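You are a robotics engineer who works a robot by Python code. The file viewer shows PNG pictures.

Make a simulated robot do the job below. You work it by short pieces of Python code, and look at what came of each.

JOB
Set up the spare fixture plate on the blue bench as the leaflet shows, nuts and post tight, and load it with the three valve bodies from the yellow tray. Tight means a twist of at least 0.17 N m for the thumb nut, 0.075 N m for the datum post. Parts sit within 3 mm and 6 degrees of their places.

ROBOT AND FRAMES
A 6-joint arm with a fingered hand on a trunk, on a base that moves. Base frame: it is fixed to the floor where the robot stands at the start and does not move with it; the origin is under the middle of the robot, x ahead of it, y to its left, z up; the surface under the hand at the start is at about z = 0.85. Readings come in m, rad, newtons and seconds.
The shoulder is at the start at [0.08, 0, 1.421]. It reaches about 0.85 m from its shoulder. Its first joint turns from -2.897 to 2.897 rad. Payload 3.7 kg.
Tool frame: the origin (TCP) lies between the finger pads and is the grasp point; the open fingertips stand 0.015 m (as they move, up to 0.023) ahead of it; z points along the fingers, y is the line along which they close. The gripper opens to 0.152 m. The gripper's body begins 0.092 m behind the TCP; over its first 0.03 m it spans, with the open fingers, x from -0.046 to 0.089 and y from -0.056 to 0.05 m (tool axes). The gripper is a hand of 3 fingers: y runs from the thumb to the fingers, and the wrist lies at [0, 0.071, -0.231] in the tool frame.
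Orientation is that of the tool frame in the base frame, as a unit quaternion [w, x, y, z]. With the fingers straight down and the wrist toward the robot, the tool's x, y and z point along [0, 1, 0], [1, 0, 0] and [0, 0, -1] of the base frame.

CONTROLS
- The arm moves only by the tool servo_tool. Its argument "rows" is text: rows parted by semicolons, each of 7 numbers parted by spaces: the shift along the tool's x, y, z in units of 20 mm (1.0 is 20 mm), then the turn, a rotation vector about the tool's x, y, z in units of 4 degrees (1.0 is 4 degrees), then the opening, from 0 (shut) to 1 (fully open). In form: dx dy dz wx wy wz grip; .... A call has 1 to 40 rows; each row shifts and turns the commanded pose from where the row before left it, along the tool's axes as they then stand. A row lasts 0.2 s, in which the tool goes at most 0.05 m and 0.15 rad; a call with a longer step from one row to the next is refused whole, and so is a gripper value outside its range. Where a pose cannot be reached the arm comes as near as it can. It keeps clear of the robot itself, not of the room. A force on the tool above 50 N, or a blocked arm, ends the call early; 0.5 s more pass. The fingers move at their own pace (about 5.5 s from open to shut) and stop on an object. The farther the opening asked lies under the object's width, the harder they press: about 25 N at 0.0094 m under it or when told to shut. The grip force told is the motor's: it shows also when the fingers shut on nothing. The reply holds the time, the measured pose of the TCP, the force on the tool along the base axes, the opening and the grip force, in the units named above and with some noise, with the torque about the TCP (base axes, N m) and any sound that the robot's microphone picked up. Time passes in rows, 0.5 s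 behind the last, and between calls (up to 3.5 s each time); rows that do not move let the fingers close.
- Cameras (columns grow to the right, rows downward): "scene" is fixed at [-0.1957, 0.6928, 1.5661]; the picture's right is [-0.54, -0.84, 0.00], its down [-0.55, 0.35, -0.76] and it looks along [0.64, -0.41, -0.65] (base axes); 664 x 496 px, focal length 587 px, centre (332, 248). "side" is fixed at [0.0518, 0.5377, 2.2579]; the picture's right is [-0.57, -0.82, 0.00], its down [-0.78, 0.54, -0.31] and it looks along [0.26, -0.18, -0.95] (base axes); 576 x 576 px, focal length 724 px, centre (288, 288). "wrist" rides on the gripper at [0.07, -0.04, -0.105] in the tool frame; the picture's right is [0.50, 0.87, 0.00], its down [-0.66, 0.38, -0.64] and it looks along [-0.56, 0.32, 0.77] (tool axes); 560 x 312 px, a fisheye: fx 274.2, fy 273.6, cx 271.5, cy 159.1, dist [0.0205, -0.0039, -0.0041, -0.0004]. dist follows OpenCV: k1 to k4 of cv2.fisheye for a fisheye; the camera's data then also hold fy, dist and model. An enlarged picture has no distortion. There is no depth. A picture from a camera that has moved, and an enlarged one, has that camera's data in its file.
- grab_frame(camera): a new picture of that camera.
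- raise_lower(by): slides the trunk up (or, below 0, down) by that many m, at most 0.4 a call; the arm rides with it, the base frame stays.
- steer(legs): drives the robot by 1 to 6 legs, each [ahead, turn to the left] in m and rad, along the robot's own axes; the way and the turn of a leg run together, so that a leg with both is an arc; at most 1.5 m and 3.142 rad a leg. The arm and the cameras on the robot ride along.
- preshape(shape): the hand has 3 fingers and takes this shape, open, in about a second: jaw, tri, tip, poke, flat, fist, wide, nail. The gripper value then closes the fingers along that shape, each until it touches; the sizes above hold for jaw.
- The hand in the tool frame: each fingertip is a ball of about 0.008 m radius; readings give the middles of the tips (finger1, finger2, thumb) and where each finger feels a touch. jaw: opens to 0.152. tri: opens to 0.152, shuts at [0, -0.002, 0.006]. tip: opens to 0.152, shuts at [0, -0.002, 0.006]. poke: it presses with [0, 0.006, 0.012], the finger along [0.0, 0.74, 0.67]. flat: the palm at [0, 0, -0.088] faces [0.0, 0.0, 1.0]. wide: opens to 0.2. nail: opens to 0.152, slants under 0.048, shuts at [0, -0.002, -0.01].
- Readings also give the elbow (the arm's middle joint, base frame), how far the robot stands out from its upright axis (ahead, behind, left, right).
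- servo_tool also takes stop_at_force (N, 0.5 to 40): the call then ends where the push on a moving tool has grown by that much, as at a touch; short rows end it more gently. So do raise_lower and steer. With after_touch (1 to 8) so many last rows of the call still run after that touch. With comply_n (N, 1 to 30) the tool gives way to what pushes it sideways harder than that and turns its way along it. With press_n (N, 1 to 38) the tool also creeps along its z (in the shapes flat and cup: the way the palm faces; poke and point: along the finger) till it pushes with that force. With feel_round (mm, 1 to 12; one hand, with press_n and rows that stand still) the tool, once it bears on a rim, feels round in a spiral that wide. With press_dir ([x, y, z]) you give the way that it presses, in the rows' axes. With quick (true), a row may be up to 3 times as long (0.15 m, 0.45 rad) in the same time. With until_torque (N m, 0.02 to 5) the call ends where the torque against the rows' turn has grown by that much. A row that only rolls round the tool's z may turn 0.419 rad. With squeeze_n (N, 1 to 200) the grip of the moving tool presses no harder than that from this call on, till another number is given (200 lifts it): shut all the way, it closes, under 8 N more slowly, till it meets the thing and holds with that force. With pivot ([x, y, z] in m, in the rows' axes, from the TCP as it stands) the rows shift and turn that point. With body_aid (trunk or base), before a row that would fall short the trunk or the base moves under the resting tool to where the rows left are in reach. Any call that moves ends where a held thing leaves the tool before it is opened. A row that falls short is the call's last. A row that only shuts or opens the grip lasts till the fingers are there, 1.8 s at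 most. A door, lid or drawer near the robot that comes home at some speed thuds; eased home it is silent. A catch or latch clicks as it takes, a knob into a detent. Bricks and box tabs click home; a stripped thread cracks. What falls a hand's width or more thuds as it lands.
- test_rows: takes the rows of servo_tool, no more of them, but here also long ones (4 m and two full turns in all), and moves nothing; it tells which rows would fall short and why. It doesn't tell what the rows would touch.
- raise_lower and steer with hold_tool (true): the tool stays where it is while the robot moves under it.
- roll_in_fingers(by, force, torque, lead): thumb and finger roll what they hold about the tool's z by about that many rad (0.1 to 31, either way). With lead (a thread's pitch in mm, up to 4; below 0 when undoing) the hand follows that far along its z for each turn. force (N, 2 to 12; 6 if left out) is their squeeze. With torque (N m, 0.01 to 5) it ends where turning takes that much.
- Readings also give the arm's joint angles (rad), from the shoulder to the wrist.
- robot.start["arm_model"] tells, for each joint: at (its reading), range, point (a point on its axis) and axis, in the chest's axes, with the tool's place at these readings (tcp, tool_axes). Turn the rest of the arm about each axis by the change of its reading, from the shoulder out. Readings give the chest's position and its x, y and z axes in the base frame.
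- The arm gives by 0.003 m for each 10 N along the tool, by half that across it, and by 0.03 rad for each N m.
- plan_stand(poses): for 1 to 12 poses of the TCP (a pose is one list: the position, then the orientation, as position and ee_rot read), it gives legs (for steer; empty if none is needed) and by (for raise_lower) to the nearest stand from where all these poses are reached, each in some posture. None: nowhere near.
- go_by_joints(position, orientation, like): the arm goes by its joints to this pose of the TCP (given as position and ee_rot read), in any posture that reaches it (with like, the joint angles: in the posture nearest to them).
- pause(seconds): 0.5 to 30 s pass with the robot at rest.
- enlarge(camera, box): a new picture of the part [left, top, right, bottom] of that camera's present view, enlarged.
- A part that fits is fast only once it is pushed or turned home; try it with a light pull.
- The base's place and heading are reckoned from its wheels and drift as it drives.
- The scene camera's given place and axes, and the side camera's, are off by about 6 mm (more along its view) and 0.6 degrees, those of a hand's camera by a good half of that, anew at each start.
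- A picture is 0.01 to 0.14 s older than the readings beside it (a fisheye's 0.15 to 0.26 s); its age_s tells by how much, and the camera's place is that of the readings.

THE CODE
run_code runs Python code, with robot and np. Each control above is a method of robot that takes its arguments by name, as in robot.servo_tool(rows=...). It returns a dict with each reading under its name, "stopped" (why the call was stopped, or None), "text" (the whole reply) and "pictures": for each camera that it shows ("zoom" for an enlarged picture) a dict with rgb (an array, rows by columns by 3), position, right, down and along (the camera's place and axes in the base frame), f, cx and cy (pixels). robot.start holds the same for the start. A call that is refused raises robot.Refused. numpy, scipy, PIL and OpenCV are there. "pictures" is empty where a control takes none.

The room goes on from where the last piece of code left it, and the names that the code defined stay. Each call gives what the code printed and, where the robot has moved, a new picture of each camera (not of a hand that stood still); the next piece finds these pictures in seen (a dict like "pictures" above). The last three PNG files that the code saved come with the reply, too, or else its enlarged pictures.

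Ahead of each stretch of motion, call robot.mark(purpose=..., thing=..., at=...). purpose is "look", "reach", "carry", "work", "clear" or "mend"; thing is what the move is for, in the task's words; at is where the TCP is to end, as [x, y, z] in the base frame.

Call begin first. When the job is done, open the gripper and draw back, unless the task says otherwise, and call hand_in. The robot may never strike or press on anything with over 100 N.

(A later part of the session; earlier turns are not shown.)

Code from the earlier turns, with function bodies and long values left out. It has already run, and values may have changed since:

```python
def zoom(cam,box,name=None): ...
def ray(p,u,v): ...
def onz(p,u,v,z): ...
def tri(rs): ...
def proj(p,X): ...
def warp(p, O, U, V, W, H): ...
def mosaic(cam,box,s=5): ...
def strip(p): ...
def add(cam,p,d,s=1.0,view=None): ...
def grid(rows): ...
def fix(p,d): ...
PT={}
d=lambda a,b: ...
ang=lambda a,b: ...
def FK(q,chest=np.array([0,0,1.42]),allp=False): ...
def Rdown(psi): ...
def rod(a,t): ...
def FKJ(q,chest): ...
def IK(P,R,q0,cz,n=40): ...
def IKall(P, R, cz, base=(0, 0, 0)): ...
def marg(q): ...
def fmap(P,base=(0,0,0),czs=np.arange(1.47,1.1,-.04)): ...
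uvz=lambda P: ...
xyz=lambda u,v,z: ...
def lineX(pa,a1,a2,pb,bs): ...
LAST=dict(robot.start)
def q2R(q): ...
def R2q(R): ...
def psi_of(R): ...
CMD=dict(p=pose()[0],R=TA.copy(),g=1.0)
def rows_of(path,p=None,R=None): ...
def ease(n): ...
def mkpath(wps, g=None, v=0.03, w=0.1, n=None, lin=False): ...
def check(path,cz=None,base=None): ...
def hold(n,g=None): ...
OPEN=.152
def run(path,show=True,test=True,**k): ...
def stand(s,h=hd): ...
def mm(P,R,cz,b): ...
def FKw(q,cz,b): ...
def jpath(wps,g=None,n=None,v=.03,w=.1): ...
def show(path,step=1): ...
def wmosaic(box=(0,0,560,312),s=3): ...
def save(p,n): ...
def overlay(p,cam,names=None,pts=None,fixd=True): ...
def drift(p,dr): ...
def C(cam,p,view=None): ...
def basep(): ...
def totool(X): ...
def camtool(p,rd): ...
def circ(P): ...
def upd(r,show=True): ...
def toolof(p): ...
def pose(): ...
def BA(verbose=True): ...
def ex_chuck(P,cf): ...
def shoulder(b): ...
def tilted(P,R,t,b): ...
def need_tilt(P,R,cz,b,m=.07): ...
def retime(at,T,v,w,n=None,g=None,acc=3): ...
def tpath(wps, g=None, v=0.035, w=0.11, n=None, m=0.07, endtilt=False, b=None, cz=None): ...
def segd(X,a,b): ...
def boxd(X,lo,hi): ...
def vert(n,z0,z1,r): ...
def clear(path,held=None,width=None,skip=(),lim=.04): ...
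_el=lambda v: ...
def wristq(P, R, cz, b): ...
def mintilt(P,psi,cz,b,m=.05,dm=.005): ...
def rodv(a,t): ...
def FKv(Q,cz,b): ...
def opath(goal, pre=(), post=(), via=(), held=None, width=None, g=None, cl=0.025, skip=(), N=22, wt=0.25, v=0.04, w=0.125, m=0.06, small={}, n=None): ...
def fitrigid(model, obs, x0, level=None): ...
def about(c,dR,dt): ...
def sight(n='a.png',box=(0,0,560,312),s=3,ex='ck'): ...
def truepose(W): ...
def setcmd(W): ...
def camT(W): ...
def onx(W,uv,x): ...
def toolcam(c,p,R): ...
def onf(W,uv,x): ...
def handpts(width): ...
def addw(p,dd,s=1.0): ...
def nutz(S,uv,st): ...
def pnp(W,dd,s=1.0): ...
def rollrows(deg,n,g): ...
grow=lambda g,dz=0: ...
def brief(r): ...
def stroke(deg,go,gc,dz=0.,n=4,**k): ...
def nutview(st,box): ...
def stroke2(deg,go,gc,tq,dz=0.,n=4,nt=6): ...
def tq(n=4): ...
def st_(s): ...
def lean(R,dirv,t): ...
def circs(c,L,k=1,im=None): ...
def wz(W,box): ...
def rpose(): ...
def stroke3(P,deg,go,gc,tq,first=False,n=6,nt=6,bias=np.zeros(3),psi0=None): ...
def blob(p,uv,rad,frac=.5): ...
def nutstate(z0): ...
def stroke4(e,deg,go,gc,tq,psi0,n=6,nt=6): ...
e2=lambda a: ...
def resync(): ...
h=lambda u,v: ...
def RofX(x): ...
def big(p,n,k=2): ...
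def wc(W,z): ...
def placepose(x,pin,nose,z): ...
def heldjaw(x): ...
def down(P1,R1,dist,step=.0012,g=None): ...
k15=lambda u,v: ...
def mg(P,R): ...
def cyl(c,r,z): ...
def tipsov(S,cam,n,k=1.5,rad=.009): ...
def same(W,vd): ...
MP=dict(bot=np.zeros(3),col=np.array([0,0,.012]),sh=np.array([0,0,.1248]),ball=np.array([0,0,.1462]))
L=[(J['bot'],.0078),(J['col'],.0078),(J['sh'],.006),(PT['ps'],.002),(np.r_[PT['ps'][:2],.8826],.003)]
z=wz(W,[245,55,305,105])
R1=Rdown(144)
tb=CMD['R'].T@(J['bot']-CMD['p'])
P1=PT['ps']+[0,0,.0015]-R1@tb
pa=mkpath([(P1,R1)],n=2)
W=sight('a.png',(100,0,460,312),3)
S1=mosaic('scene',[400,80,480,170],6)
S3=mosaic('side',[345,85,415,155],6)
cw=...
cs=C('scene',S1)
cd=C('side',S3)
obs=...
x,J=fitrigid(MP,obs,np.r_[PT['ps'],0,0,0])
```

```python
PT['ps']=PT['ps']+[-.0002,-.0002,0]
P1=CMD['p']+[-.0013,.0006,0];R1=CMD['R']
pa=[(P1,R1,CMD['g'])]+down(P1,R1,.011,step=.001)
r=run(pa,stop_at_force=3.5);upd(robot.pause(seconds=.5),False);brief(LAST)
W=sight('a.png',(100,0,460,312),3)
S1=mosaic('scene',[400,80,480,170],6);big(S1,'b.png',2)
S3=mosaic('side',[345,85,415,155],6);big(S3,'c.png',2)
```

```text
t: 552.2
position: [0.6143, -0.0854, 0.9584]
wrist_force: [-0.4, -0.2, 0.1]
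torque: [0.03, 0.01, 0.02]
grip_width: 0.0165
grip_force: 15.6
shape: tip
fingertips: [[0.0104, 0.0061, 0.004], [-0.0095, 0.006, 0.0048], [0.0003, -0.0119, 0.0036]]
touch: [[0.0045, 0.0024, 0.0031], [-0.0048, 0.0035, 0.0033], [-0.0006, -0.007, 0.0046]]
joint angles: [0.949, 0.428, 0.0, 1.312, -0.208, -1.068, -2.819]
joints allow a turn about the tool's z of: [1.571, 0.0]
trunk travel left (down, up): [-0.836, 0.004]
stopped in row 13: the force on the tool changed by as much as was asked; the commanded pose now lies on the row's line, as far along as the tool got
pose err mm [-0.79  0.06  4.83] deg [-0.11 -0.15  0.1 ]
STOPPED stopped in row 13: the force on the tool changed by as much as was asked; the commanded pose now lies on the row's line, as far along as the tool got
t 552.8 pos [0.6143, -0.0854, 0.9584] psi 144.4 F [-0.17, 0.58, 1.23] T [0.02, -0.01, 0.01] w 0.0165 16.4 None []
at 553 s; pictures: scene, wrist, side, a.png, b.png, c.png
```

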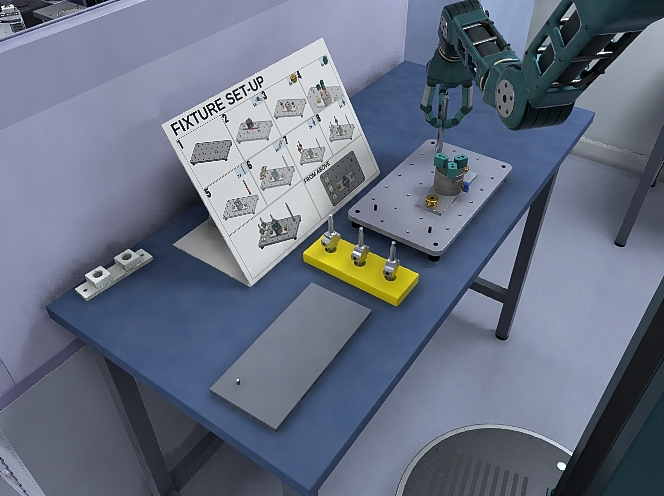

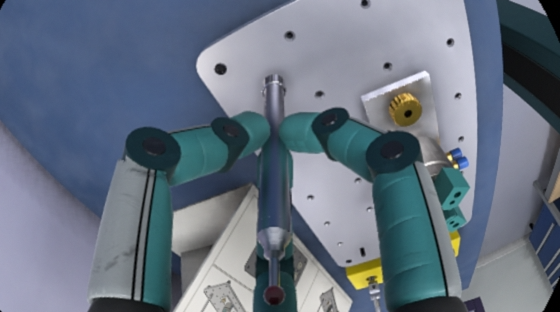

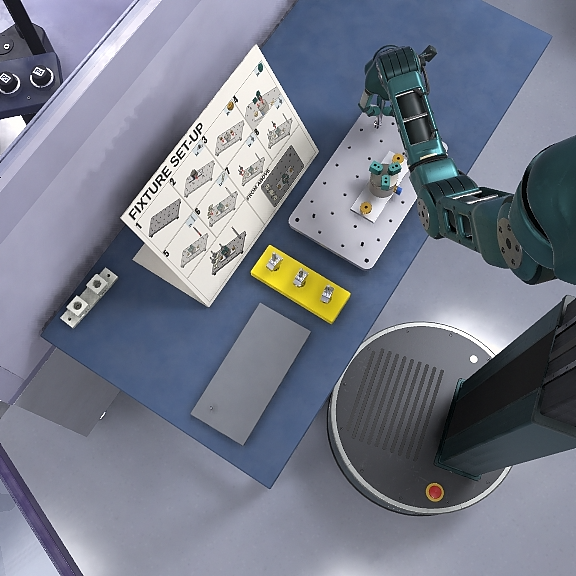

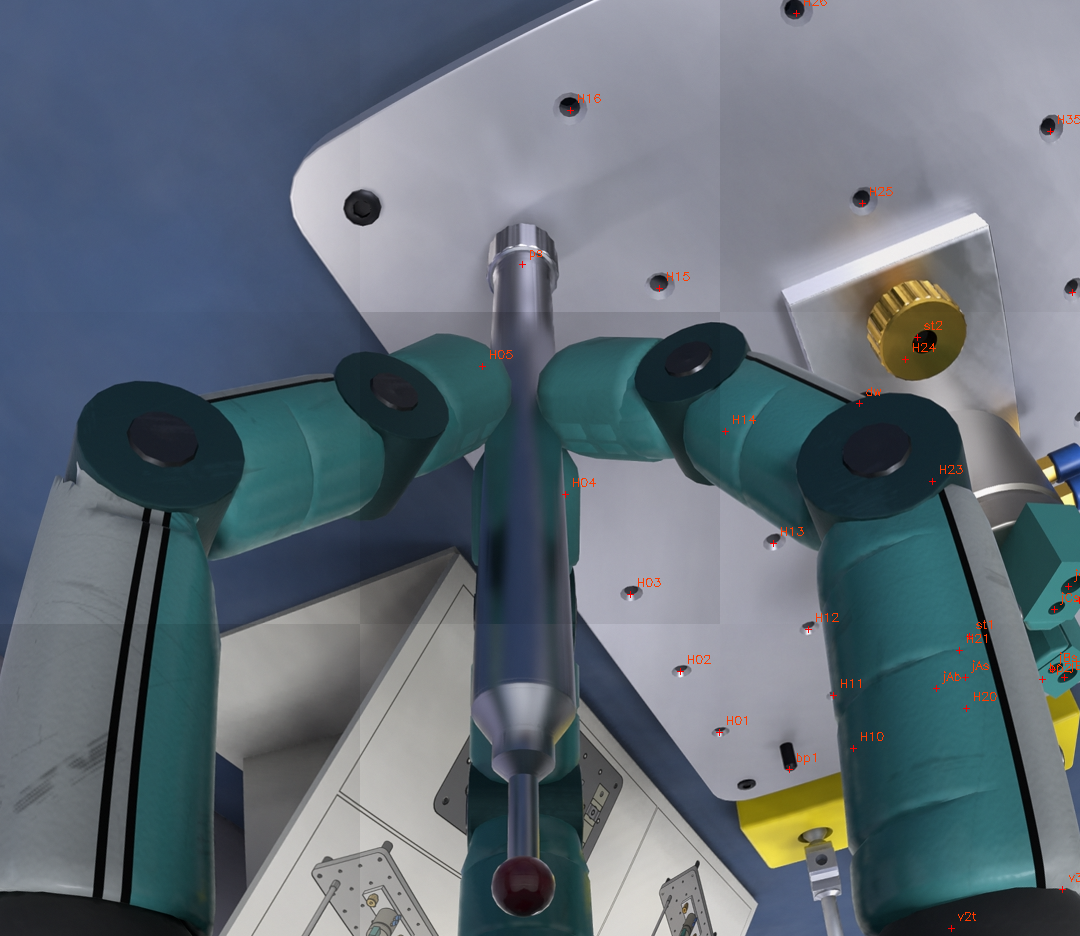

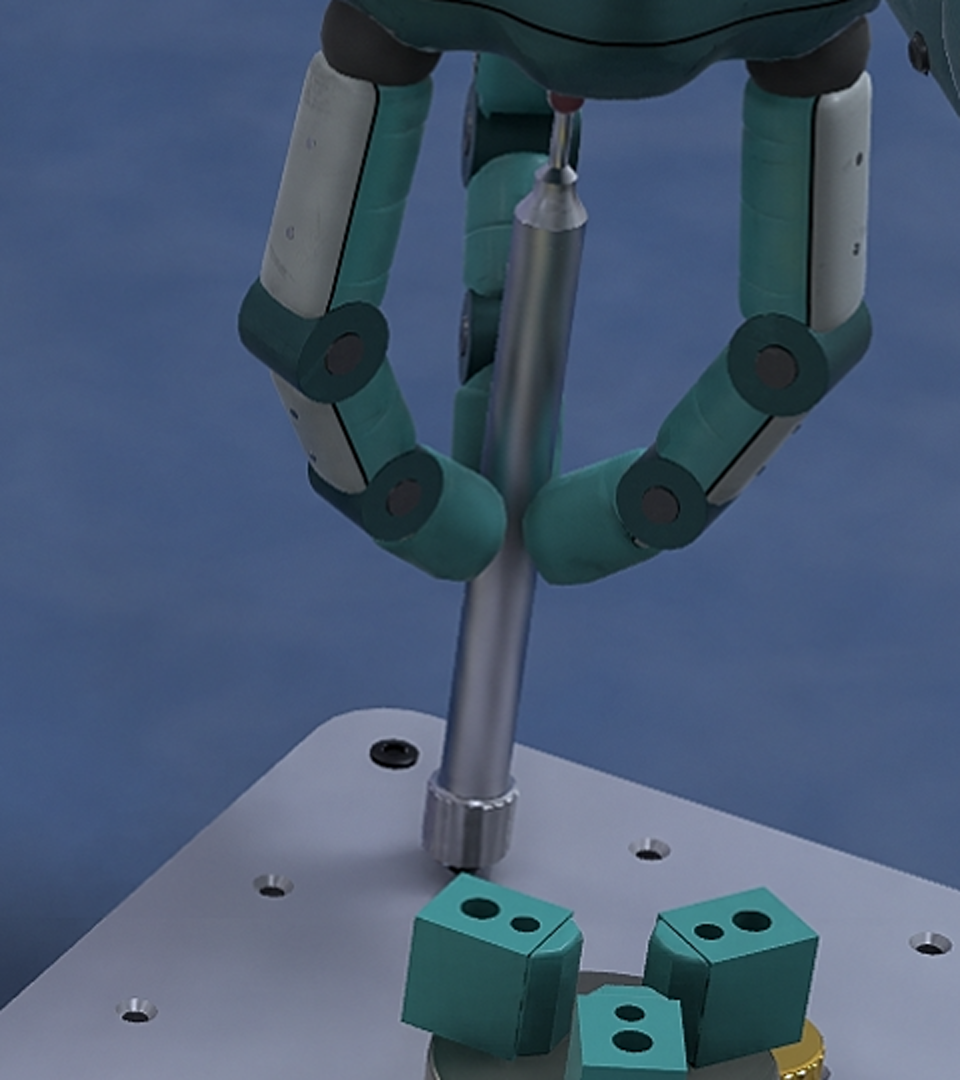

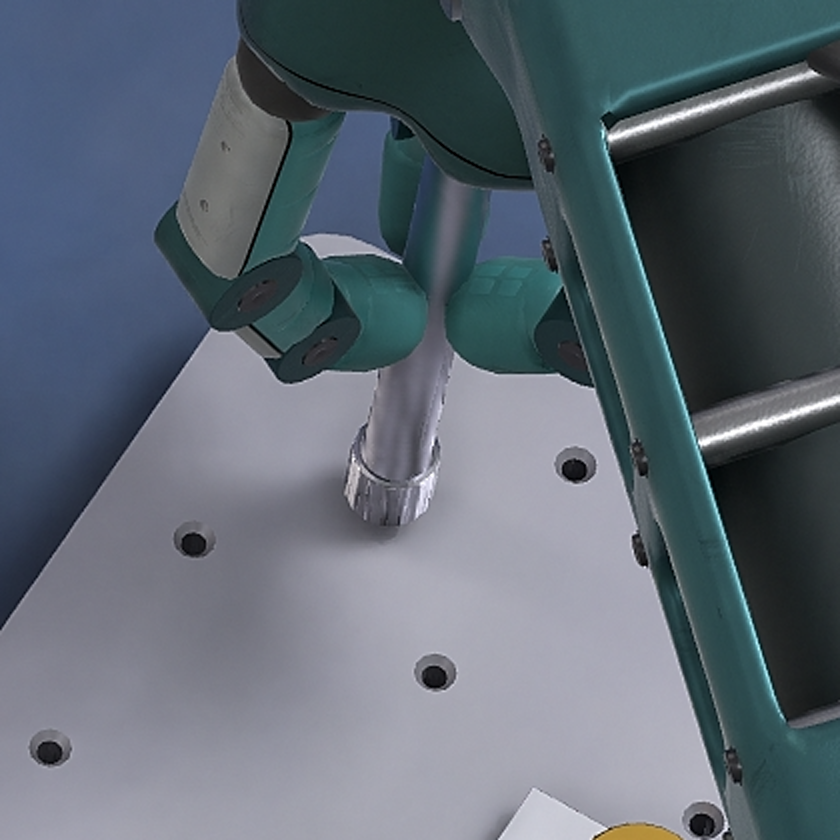

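```python
cw=pnp(W,{'H16':(570,108),'H15':(660,285),'H25':(863,201),'H35':(1050,127),'H26':(796,10),'H03':(631,593),'H02':(681,671),'H01':(720,732),'H13':(772,542),'jCb':(1070,584),'jCs':(1056,608)},3)
cs=C('scene',S1);cd=C('side',S3)
obs=[(cw,'ball',(523,885)),(cw,'col',(523,276)),(cw,'bot',(523,254)),(cw,'sh',(523,712)),(cs,'col',h(473,785)),(cs,'bot',h(466,843)),(cs,'sh',h(551,214)),(cd,'col',h(396,452)),(cd,'bot',h(388,489))]
x,J=fitrigid(MP,obs,np.r_[PT['ps'],0,0,0]);print((J['bot']-PT['ps'])*1000,(J['ball']-PT['ps'])*1000,J['bot'])
for deg in(85,90,95,100,110,120,140):
    t=robot.test_rows(rows=';'.join(rollrows(deg,10,CMD['g'])))['text'];print(deg,t[:260].replace('\n',' | '))
b=basep()
for cz in(1.475,1.46,1.44,1.42,1.40):print(cz,[mm(CMD['p'],Rdown(p),cz,b) for p in range(-10,70,10)])
```

```text
pnp max res 1.9 vd [ 0.0001  0.0005  0.0005 -0.0001 -0.0001  0.0009] tool [ 0.6139 -0.0891  0.9589] psi 144.10 z [ 0.0041 -0.0005 -1.    ]
fit res [-0.1  1.1 -0.8 -1.5 -0.9 -1.2  0.   0.5 -0.3  2.7 -0.9  2.6  2.2 -2.6
 -0.5  1.3 -0.6  0.6] tilt [ 0.46 -0.04] yaw 0.0
[-0.0821  0.2584 -5.7282] [ -0.1904  -0.9237 140.467 ] [ 0.6141 -0.0888  0.8865]
85 every row is in reach | fingertips at the last pose, as now bent (base frame): [[0.607, -0.076, 0.954], [0.625, -0.086, 0.954], [0.607, -0.097, 0.954]]
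90 every row is in reach | fingertips at the last pose, as now bent (base frame): [[0.608, -0.076, 0.954], [0.625, -0.087, 0.954], [0.606, -0.096, 0.954]]
95 every row is in reach | fingertips at the last pose, as now bent (base frame): [[0.609, -0.075, 0.954], [0.624, -0.088, 0.954], [0.605, -0.096, 0.954]]
100 every row is in reach | fingertips at the last pose, as now bent (base frame): [[0.61, -0.075, 0.954], [0.624, -0.089, 0.954], [0.604, -0.095, 0.954]]
110 would fall short: row 10 (row 10: the arm is stretched; short by 0.003 m and 0.14 rad; the last pose is in reach with the trunk moved by -0.05 m; with body_aid the robot looks for a place from which the rows are in reach) | fingertips at the last pose, as now be
120 would fall short: row 9, 10 (row 9: the arm is stretched; short by 0.003 m and 0.175 rad; the last pose is in reach with the trunk moved by -0.05 m; with body_aid the robot looks for a place from which the rows are in reach) | fingertips at the last pose, as now
140 would fall short: row 7, 8, 9, 10 (row 7: the arm is stretched; short by 0.002 m and 0.087 rad; no clear posture reaches the last pose from here; it does with the base 0.45 m ahead and 0.0 to the left; it does with the tool turned by [0.035, -0.524, 0.0] rad a
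1.475 ['  -  ', '  -  ', '  -  ', '  -  ', '  -  ', '  -  ', ' 0.25', ' 0.38']
1.46 ['  -  ', '  -  ', '  -  ', '  -  ', '  -  ', '  -  ', ' 0.28', ' 0.31']
1.44 ['  -  ', '  -  ', '  -  ', '  -  ', '  -  ', ' 0.17', ' 0.19', ' 0.24']
1.42 ['  -  ', '  -  ', '  -  ', '  -  ', ' 0.07', ' 0.08', ' 0.12', ' 0.18']
1.4 ['  -  ', '  -  ', '  -  ', '-0.04', '-0.03', ' 0.00', ' 0.05', ' 0.12']
at 553 s; pictures: scene, wrist, side
```

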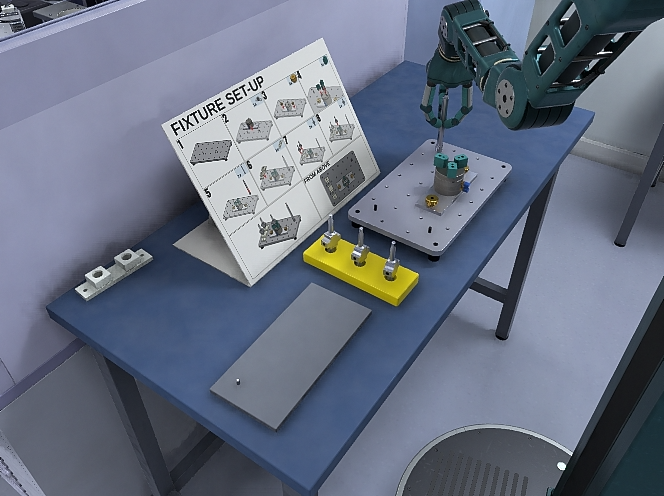

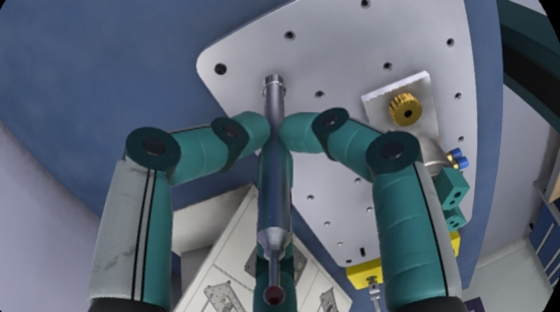

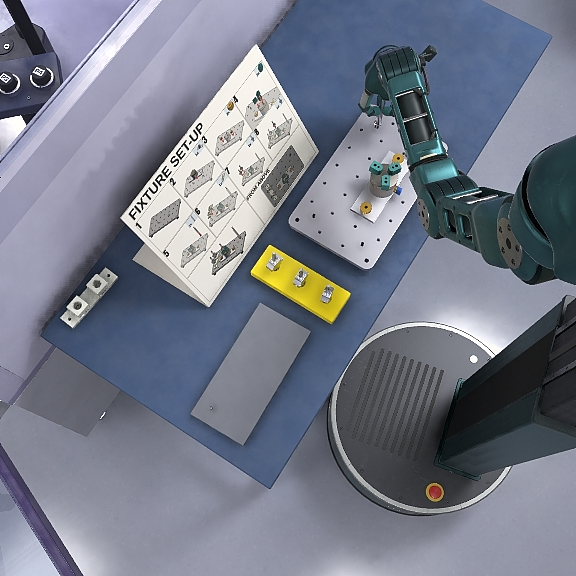

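```python
robot.mark(purpose='work',thing='datum post',at=CMD['p'].tolist())
gc=CMD['g']
r=robot.servo_tool(rows=';'.join(rollrows(84,9,gc)+grow(gc)),until_torque=.14);upd(r);resync()
W=sight('a.png',(100,0,460,312),3)
S1=mosaic('scene',[400,80,480,170],6);big(S1,'b.png',2)
```

```text
t: 555.3
position: [0.614, -0.0861, 0.9586]
wrist_force: [3.7, 2.6, -0.6]
torque: [0.0, -0.02, 0.03]
grip_width: 0.0165
grip_force: 16.0
shape: tip
fingertips: [[0.0104, 0.0061, 0.004], [-0.0095, 0.006, 0.0048], [0.0003, -0.0119, 0.0036]]
touch: [[0.0049, 0.0035, 0.0032], [-0.0052, 0.0037, 0.005], [0.0, -0.0069, 0.0043]]
joint angles: [0.85, 0.782, 0.0, 0.658, -0.675, -1.646, -1.269]
joints allow a turn about the tool's z of: [0.175, -1.571]
trunk travel left (down, up): [-0.836, 0.004]
at 555 s; pictures: scene, wrist, side, a.png, b.png
```

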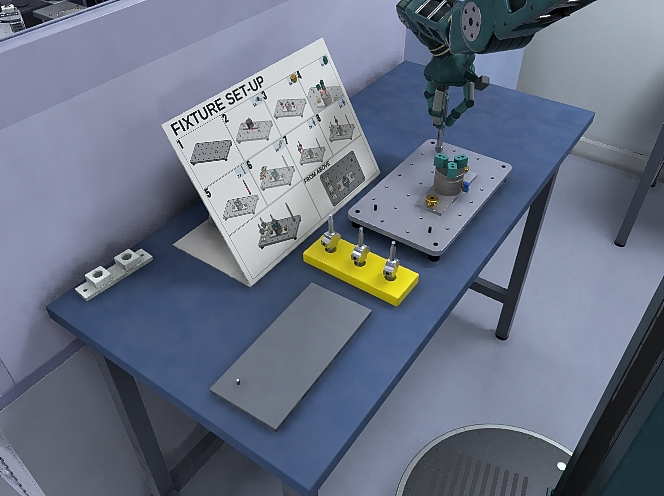

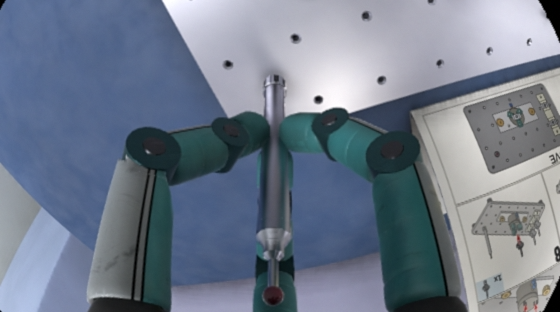

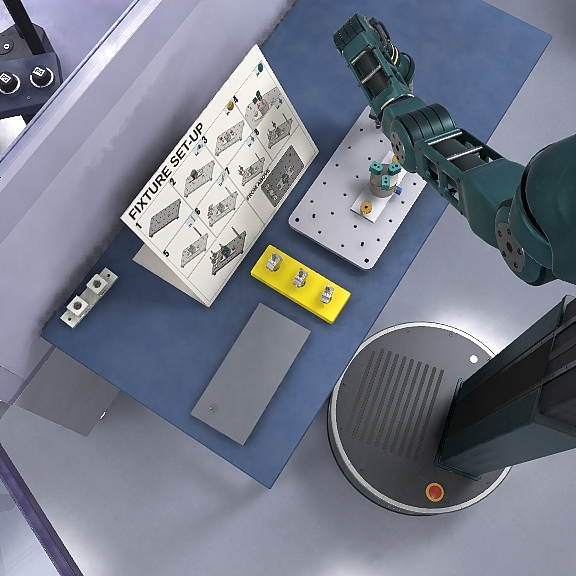

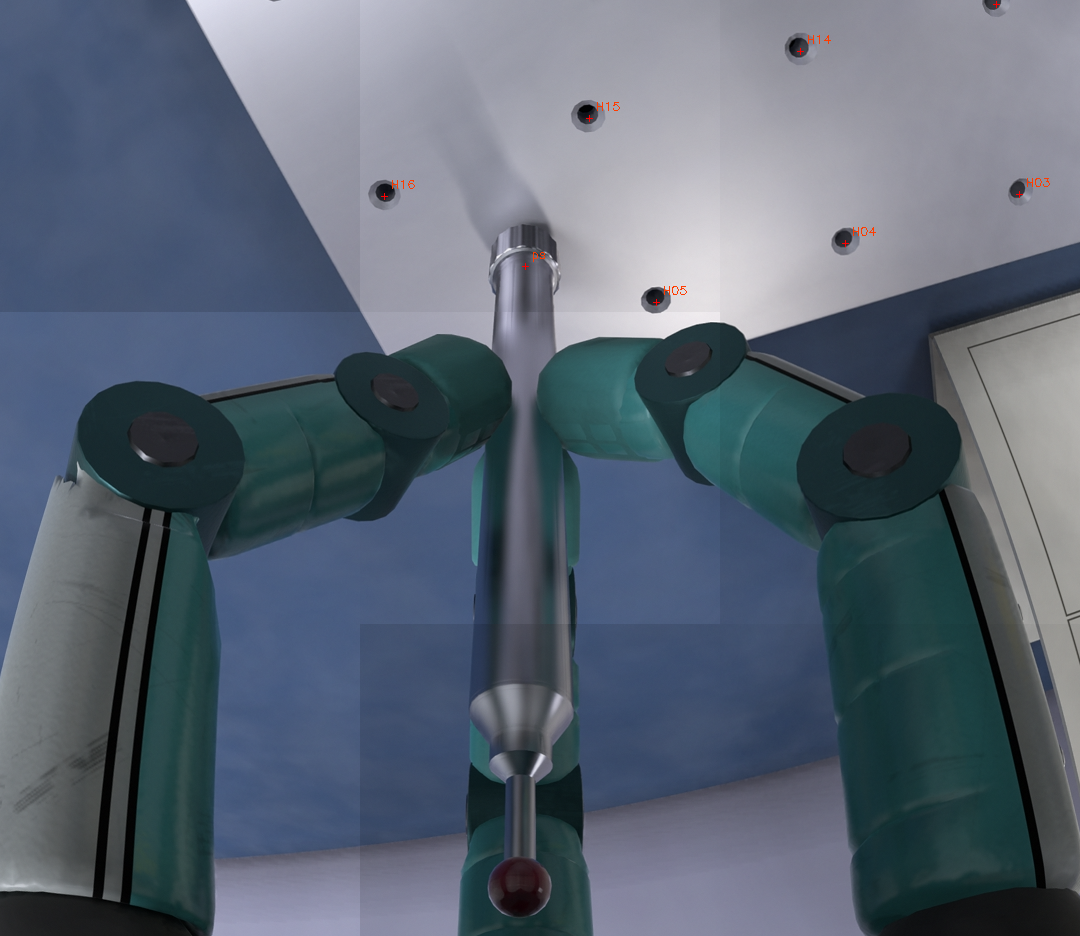

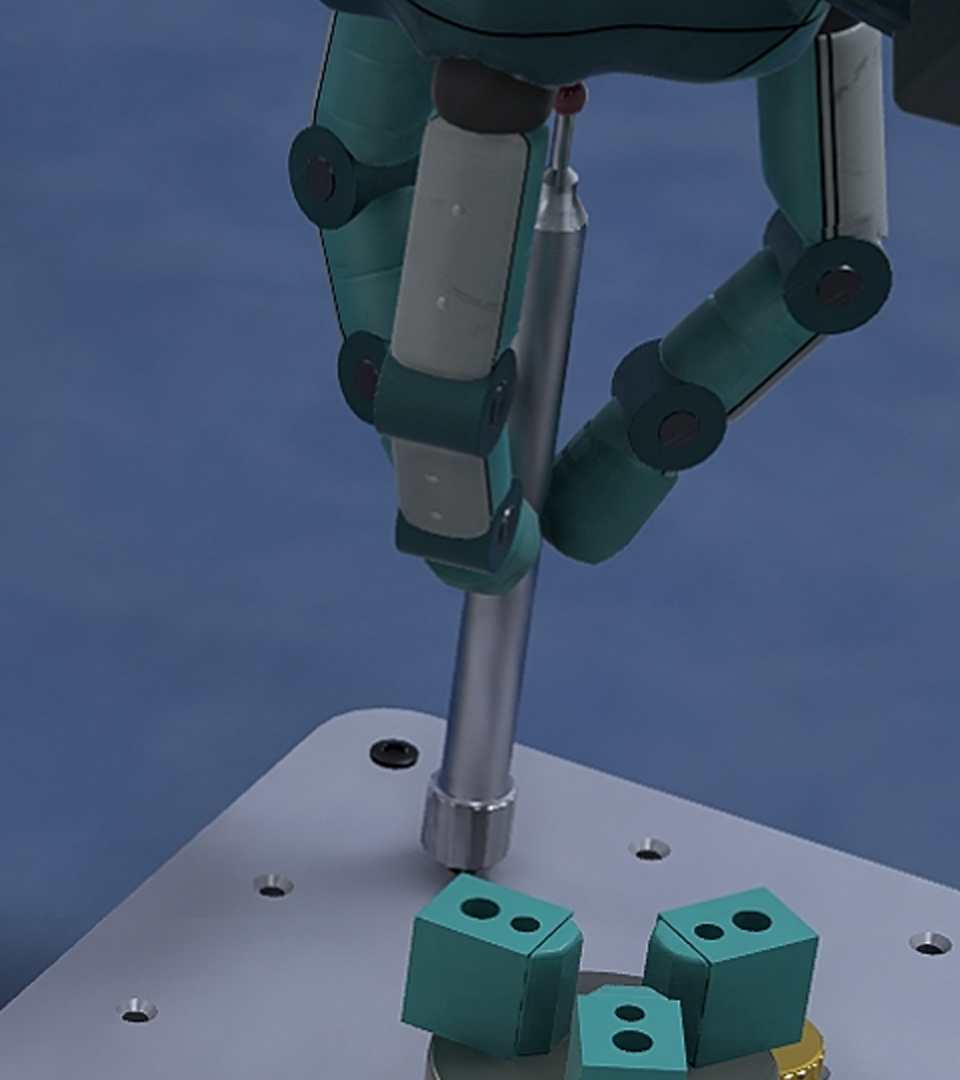

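```python
def wrow(psi,dw,deg,g):
    e=Rdown(psi).T@np.array(dw,float)/.02;return f'{e[0]:.4f} {e[1]:.4f} {e[2]:.4f} 0 0 {deg/4:.4f} {g:.4f}'
TOT=[84.];E1=np.zeros(3);E2=np.array([.0006,.0004,0])
def pstroke(e1,e2_,prof=(8,16,18,18,16,8),tqm=.12,sq=9,psi0=143.5,gcl=.005/OPEN):
    go=.024/OPEN;p=psi_of(rpose()[1]);back=psi0-p
    if back>40:pr=[8]+list(np.array([16,18,18,16])/68*(back-16))+[8]
    else:k=max(2,int(np.ceil(back/8)));pr=[back/k]*k
    rows=grow(go)+[wrow(p,[0,0,0],-a,go) for a in pr[:-1]]+[wrow(psi0-pr[-1],e1,-pr[-1],go)]+grow(go)+grow(gcl)
    r=robot.servo_tool(rows=';'.join(rows),squeeze_n=sq);F0=r['wrist_force'];p0=psi_of(q2R(r['ee_rot']))
    if r['stopped'] or 'out of reach' in r['text']:upd(r);return r
    rows=[wrow(psi0,e2_,prof[0],gcl)]+[wrow(0,[0,0,0],a,gcl) for a in prof[1:]]
    pos0=r['position'];r=robot.servo_tool(rows=';'.join(rows),until_torque=tqm);upd(r,False);TOT[0]+=p0-psi_of(q2R(r['ee_rot']))
    print('tot %.0f start'%TOT[0],pos0,F0,end=' | ');brief(r);return r
for i in range(3):
    r=pstroke(-E2 if i else np.zeros(3),E2)
    if r['stopped']:break
resync()
S1=mosaic('scene',[400,80,480,170],6);big(S1,'b.png',2)
```

```text
tot 168 start [0.6132, -0.0859, 0.9576] [1.5, -1.0, 0.1] | t 561.9 pos [0.6141, -0.087, 0.9582] psi 59.7 F [-1.1, -1.3, -0.4] T [-0.03, -0.01, 0.01] w 0.0119 9.4 None []
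tot 252 start [0.614, -0.0864, 0.959] [1.8, -0.3, -0.7] | t 567.9 pos [0.6135, -0.0862, 0.9588] psi 59.5 F [2.2, -3.7, 0.0] T [-0.03, 0.0, 0.02] w 0.0109 8.8 None []
tot 336 start [0.6132, -0.0863, 0.9591] [0.1, -0.9, 0.2] | t 573.7 pos [0.6141, -0.0859, 0.9587] psi 60.0 F [1.7, -0.7, 0.5] T [-0.01, -0.02, 0.02] w 0.0127 8.6 None []
at 574 s; pictures: scene, wrist, side, b.png
```

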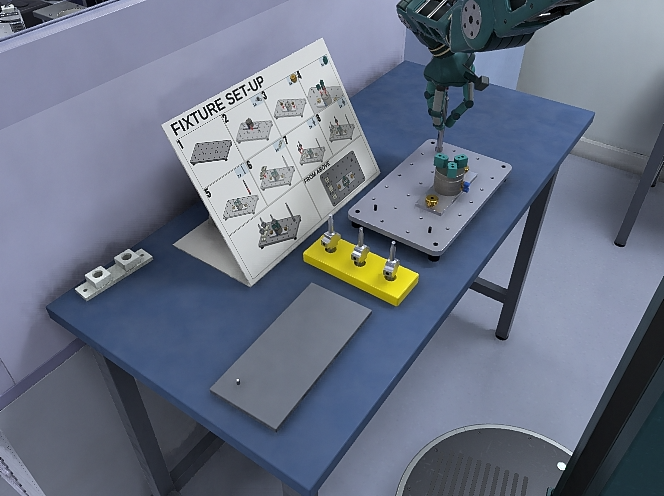

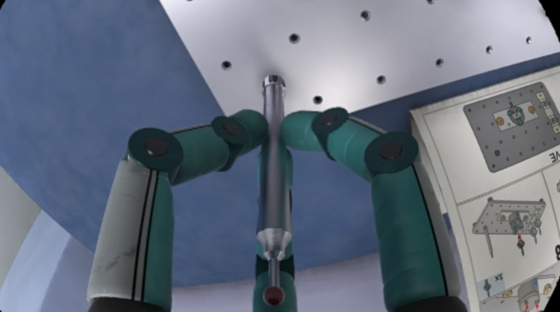

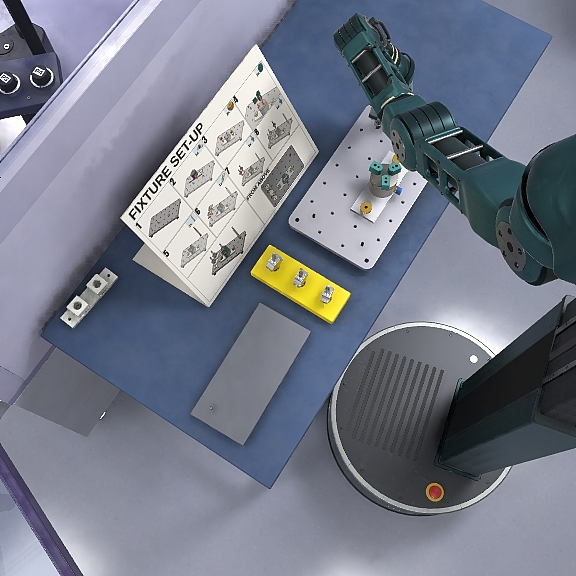

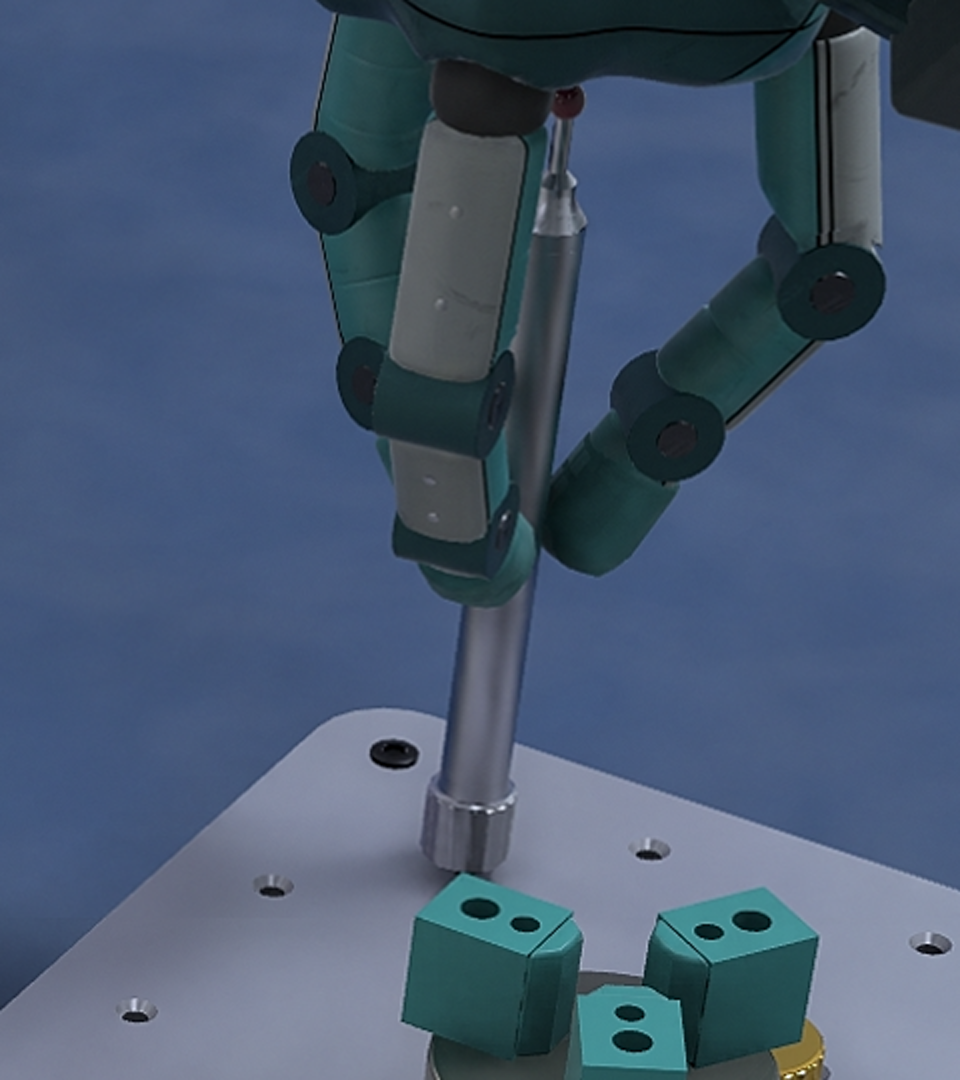

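```python
def pstroke(e1,e2_,prof=(8,16,18,18,16,8),tqm=.12,sq=9,psi0=143.5,gcl=.005/OPEN):
    go=.024/OPEN;p=psi_of(rpose()[1]);back=psi0-p
    if back>40:pr=[8]+list(np.array([16,18,18,16])/68*(back-16))+[8]
    else:k=max(2,int(np.ceil(back/8)));pr=[back/k]*k
    rows=grow(go)+[wrow(p,[0,0,0],-a,go) for a in pr[:-1]]+[wrow(psi0-pr[-1],e1,-pr[-1]+.6,go)]+[wrow(0,[0,0,0],-.2,gcl)]*3
    r=robot.servo_tool(rows=';'.join(rows),squeeze_n=sq);F0=r['wrist_force'];p0=psi_of(q2R(r['ee_rot']));g0=r['grip_force']
    if r['stopped'] or 'out of reach' in r['text']:upd(r);return r
    rows=[wrow(psi0,e2_,prof[0],gcl)]+[wrow(0,[0,0,0],a,gcl) for a in prof[1:]]
    pos0=r['position'];r=robot.servo_tool(rows=';'.join(rows),until_torque=tqm);upd(r,False);TOT[0]+=p0-psi_of(q2R(r['ee_rot']))
    print('tot %.0f start'%TOT[0],pos0,F0,g0,end=' | ');brief(r);r['F0']=F0;return r
corr=np.array([.0002,-.0003,0])
for i in range(6):
    r=pstroke(-E2+corr+[0,0,-.0002],E2)
    if r['stopped']:break
    corr=np.clip((np.array(r['F0'])+r['wrist_force'])/2*.00008,-.0004,.0004)*[1,1,0]
resync()
S1=mosaic('scene',[400,80,480,170],6);big(S1,'b.png',2)
```

```text
tot 420 start [0.6133, -0.0866, 0.9584] [0.5, 0.0, -0.2] 9.3 | t 578.7 pos [0.6137, -0.0854, 0.9576] psi 59.4 F [2.8, -0.7, -0.2] T [-0.03, 0.0, 0.01] w 0.01 9.1 None []
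tot 505 start [0.6137, -0.0856, 0.9575] [0.1, -0.5, -0.4] 6.6 | t 583.7 pos [0.6141, -0.0857, 0.9578] psi 59.7 F [2.5, -1.5, -0.8] T [0.01, -0.01, 0.03] w 0.0099 5.9 None []
tot 588 start [0.6134, -0.0859, 0.9578] [1.3, 0.1, -0.1] 6.6 | t 588.7 pos [0.6137, -0.0855, 0.9577] psi 60.1 F [2.7, -1.3, 0.3] T [-0.01, -0.01, 0.01] w 0.0098 7.3 None []
tot 672 start [0.6135, -0.0851, 0.9572] [-0.1, 0.0, -0.5] 9.1 | t 593.9 pos [0.6143, -0.0852, 0.9585] psi 59.5 F [2.5, -1.5, -0.6] T [0.01, -0.05, 0.01] w 0.0133 8.7 None []
tot 756 start [0.6143, -0.0856, 0.9578] [-0.6, 0.5, -0.6] 8.3 | t 599.6 pos [0.6135, -0.0858, 0.9572] psi 59.6 F [0.7, 0.4, 0.3] T [0.03, -0.04, 0.04] w 0.0118 9.0 None []
tot 841 start [0.6139, -0.0862, 0.9566] [0.3, 0.5, 0.2] 6.8 | t 604.6 pos [0.614, -0.0857, 0.9571] psi 59.7 F [-0.9, 0.5, -0.1] T [0.0, -0.01, 0.02] w 0.01 7.6 None []
at 605 s; pictures: scene, wrist, side, b.png
```

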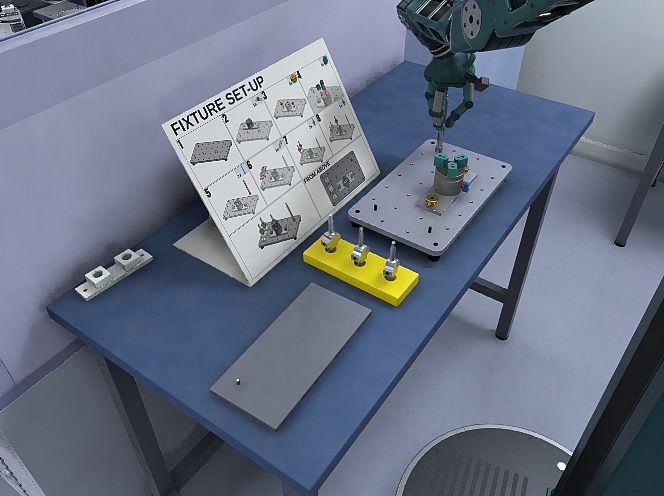

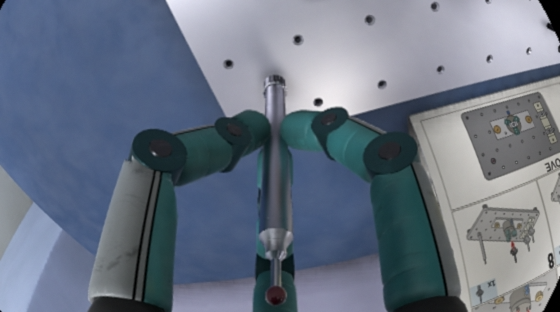

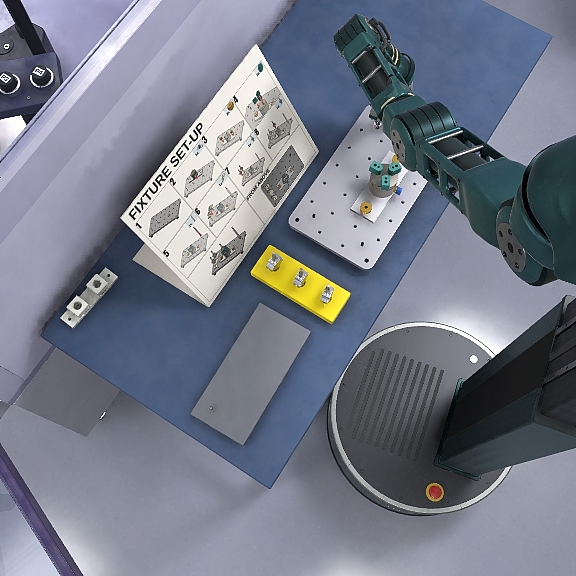

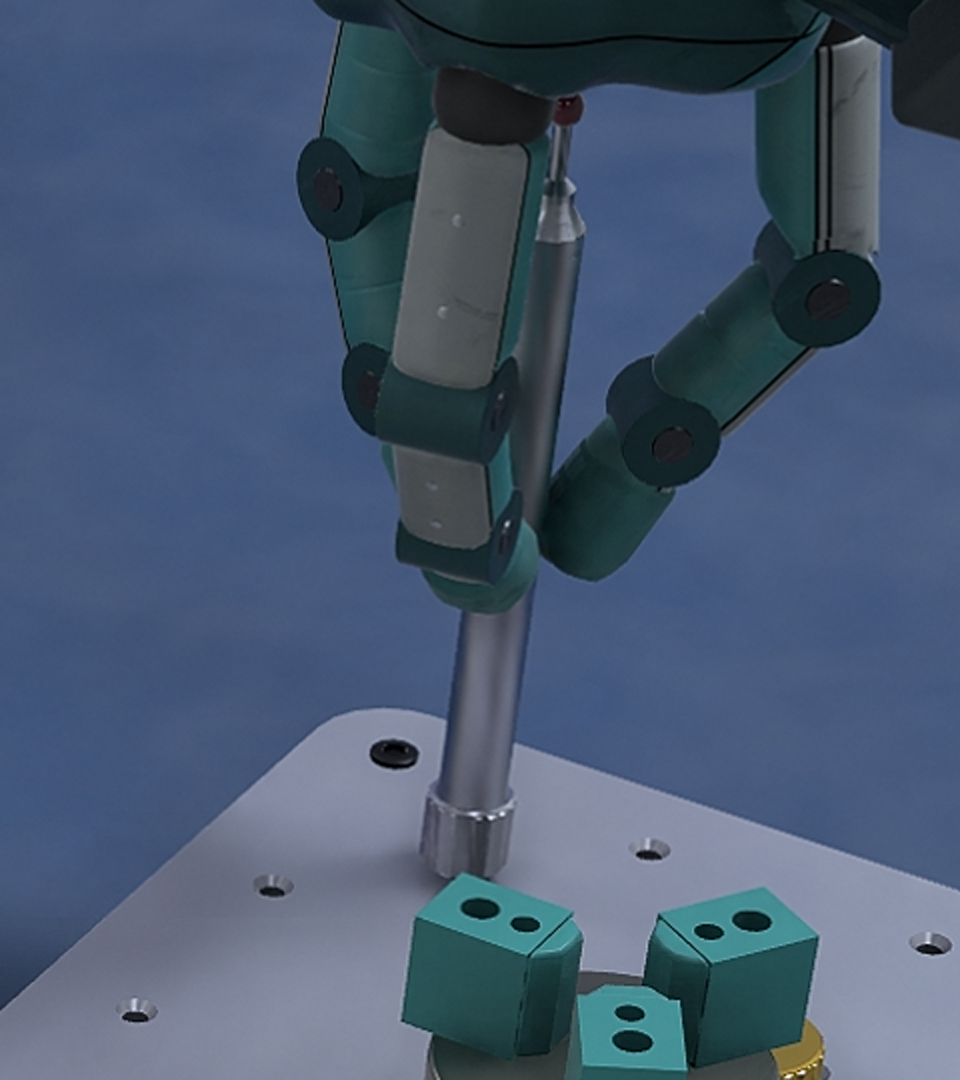

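```python
for i in range(6):
    r=pstroke(-E2+corr+[0,0,-.0002],E2,sq=10)
    if r['stopped'] or r['torque'][2]>.07:break
    corr=np.clip((np.array(r['F0'])+r['wrist_force'])/2*.00008,-.0004,.0004)*[1,1,0]
resync()
S1=mosaic('scene',[400,80,480,170],6);big(S1,'b.png',2)
z0=zoom('wrist',[250,60,300,110],'a.png')
```

```text
tot 925 start [0.6135, -0.0867, 0.9567] [-0.5, 0.2, 0.7] 6.8 | t 609.6 pos [0.6131, -0.0863, 0.9565] psi 59.7 F [-1.4, -1.3, -0.4] T [0.01, 0.02, 0.01] w 0.0124 7.2 None []
tot 1009 start [0.6131, -0.0866, 0.9562] [0.4, 1.0, 1.7] 6.9 | t 614.6 pos [0.6141, -0.0868, 0.956] psi 59.7 F [0.3, -0.4, 0.3] T [0.02, 0.01, 0.05] w 0.0121 7.4 None []
tot 1094 start [0.6144, -0.0866, 0.9565] [-0.1, 0.6, 0.6] 9.6 | t 619.6 pos [0.6135, -0.0863, 0.9563] psi 59.9 F [-1.2, 0.9, 0.1] T [0.0, 0.04, 0.01] w 0.013 10.1 None []
tot 1178 start [0.6131, -0.0876, 0.9562] [-0.8, -1.1, 0.0] 7.4 | t 624.5 pos [0.6139, -0.0864, 0.9556] psi 59.4 F [-1.9, 1.9, -0.5] T [0.0, 0.02, 0.0] w 0.012 10.0 None []
tot 1262 start [0.6134, -0.0862, 0.9561] [-0.6, -2.4, 1.2] 7.2 | t 629.9 pos [0.614, -0.0861, 0.9556] psi 59.9 F [-1.5, -1.4, 1.3] T [-0.01, 0.02, 0.02] w 0.0113 10.2 None []
tot 1346 start [0.6126, -0.0865, 0.9575] [1.6, -1.7, -0.3] 9.6 | t 635.2 pos [0.6127, -0.0866, 0.9574] psi 59.9 F [-0.2, -0.9, 0.5] T [0.03, 0.0, 0.01] w 0.0111 10.2 None []
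at 635 s; pictures: scene, wrist, side, b.png, a.png
```

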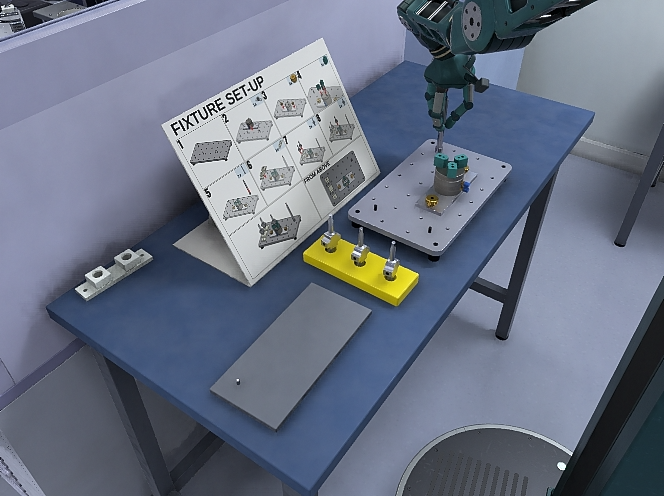

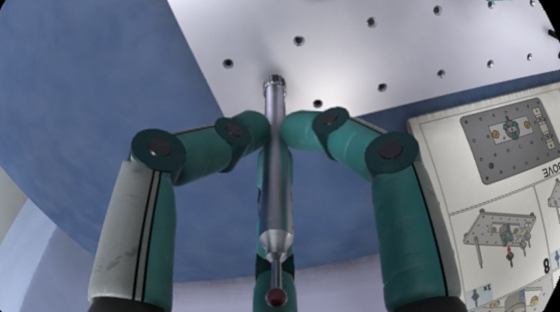

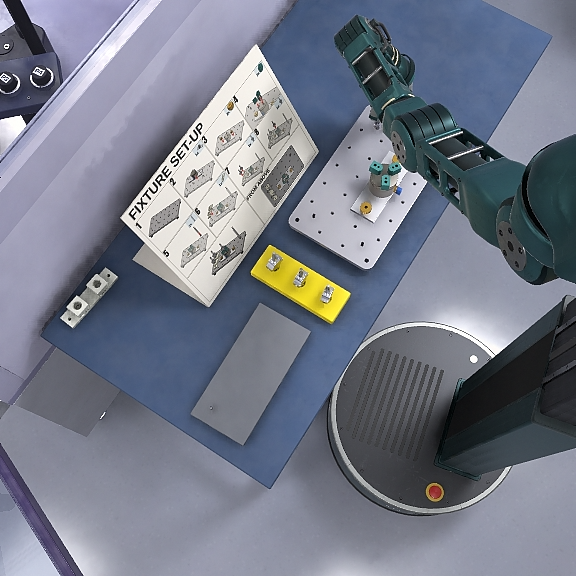

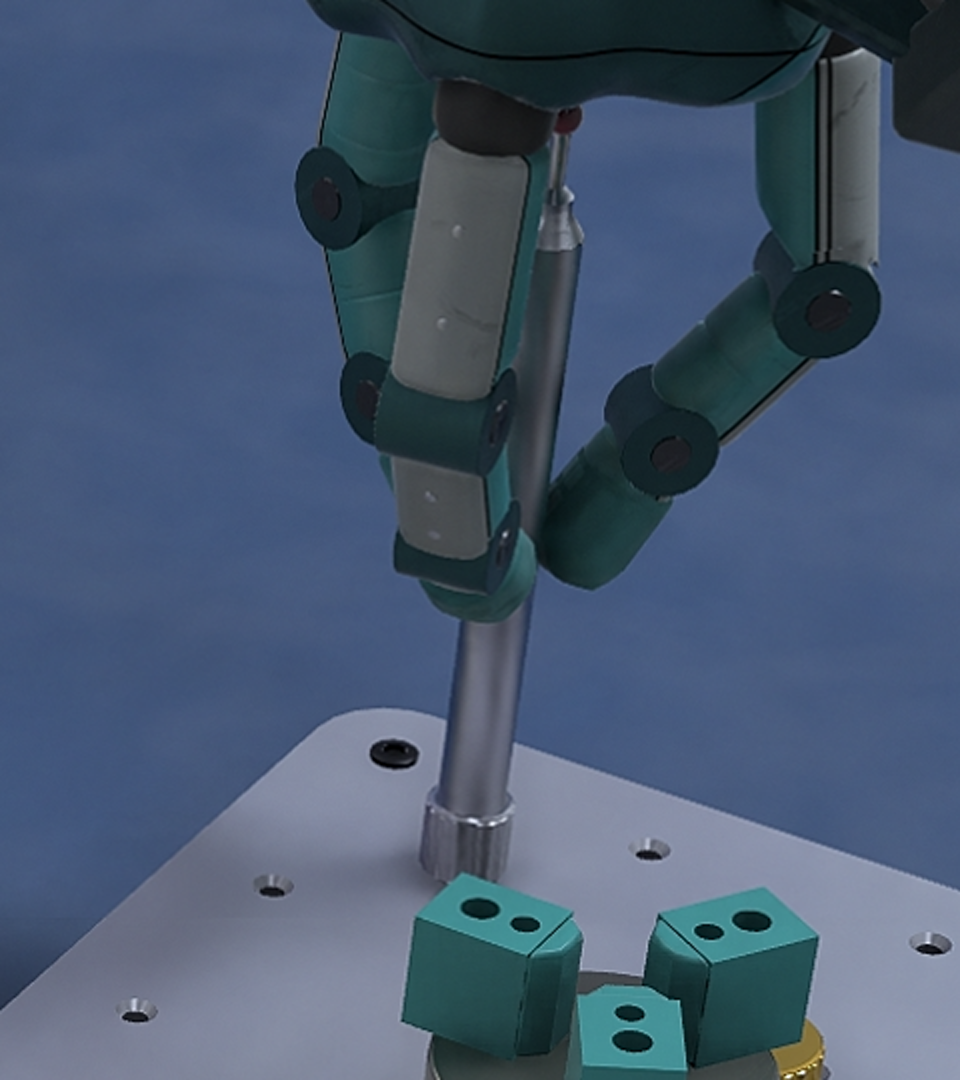

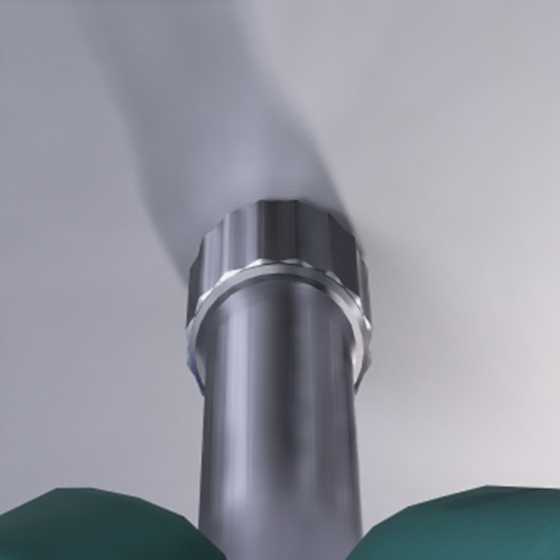

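```python
for i in range(2):
    r=pstroke(-E2+corr,E2,prof=[4]*21 if i==0 else [2.5]*30,tqm=.11,sq=20,gcl=.002/OPEN)
    if r['stopped'] or r['torque'][2]>.07:break
    corr=np.clip((np.array(r['F0'])+r['wrist_force'])/2*.00008,-.0004,.0004)*[1,1,0]
print(r['text']);tq(3);resync()
S1=mosaic('scene',[400,80,480,170],6);big(S1,'b.png',2)
z0=zoom('wrist',[250,60,300,110],'a.png')
```

```text
tot 1430 start [0.6143, -0.0868, 0.9551] [1.6, 0.3, 0.7] 19.8 | t 643.2 pos [0.6139, -0.087, 0.9566] psi 59.7 F [1.6, -1.0, 0.4] T [-0.04, 0.0, 0.01] w 0.0081 19.9 None []
tot 1472 start [0.6148, -0.0856, 0.9576] [-0.3, 0.9, 0.3] 19.6 | t 652.6 pos [0.6149, -0.0859, 0.9575] psi 102.3 F [1.6, -1.5, 0.4] T [0.01, -0.03, 0.11] w 0.0074 19.8 stopped in row 18: the torque grew by the amount asked; the commanded pose is now the measured one []
t: 652.6
position: [0.6149, -0.0859, 0.9575]
ee_rot: [0.001, -0.107, 0.994, -0.004]
wrist_force: [1.6, -1.5, 0.4]
torque: [0.01, -0.03, 0.11]
grip_width: 0.0074
grip_force: 19.8
shape: tip
fingertips: [[0.0104, 0.006, 0.0064], [-0.0093, 0.0051, 0.0053], [-0.0004, -0.0125, 0.0057]]
touch: [[0.0062, 0.0031, 0.0063], [-0.0049, 0.0024, 0.0057], [-0.0003, -0.0069, 0.007]]
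joint angles: [0.859, 0.543, 0.0, 1.103, -0.641, -1.337, -1.977]
elbow: [0.3423, 0.0482, 1.2057]
joints allow a turn about the tool's z of: [0.873, -0.873]
trunk travel left (down, up): [-0.836, 0.004]
robot x, y, heading: [0.0755, 0.0512, 0.612]
stands out: [0.445, 0.268, 0.304, 0.482]
chest position: [0.0769, 0.0529, 1.4758]
chest axes: [[0.8178, 0.5756, 0.0], [-0.5756, 0.8178, 0.0004], [0.0003, -0.0003, 1.0]]
stopped in row 18: the torque grew by the amount asked; the commanded pose is now the measured one
torque [0.08, 0.11, 0.13] 0.107
at 654 s; pictures: scene, wrist, side, b.png, a.png
```

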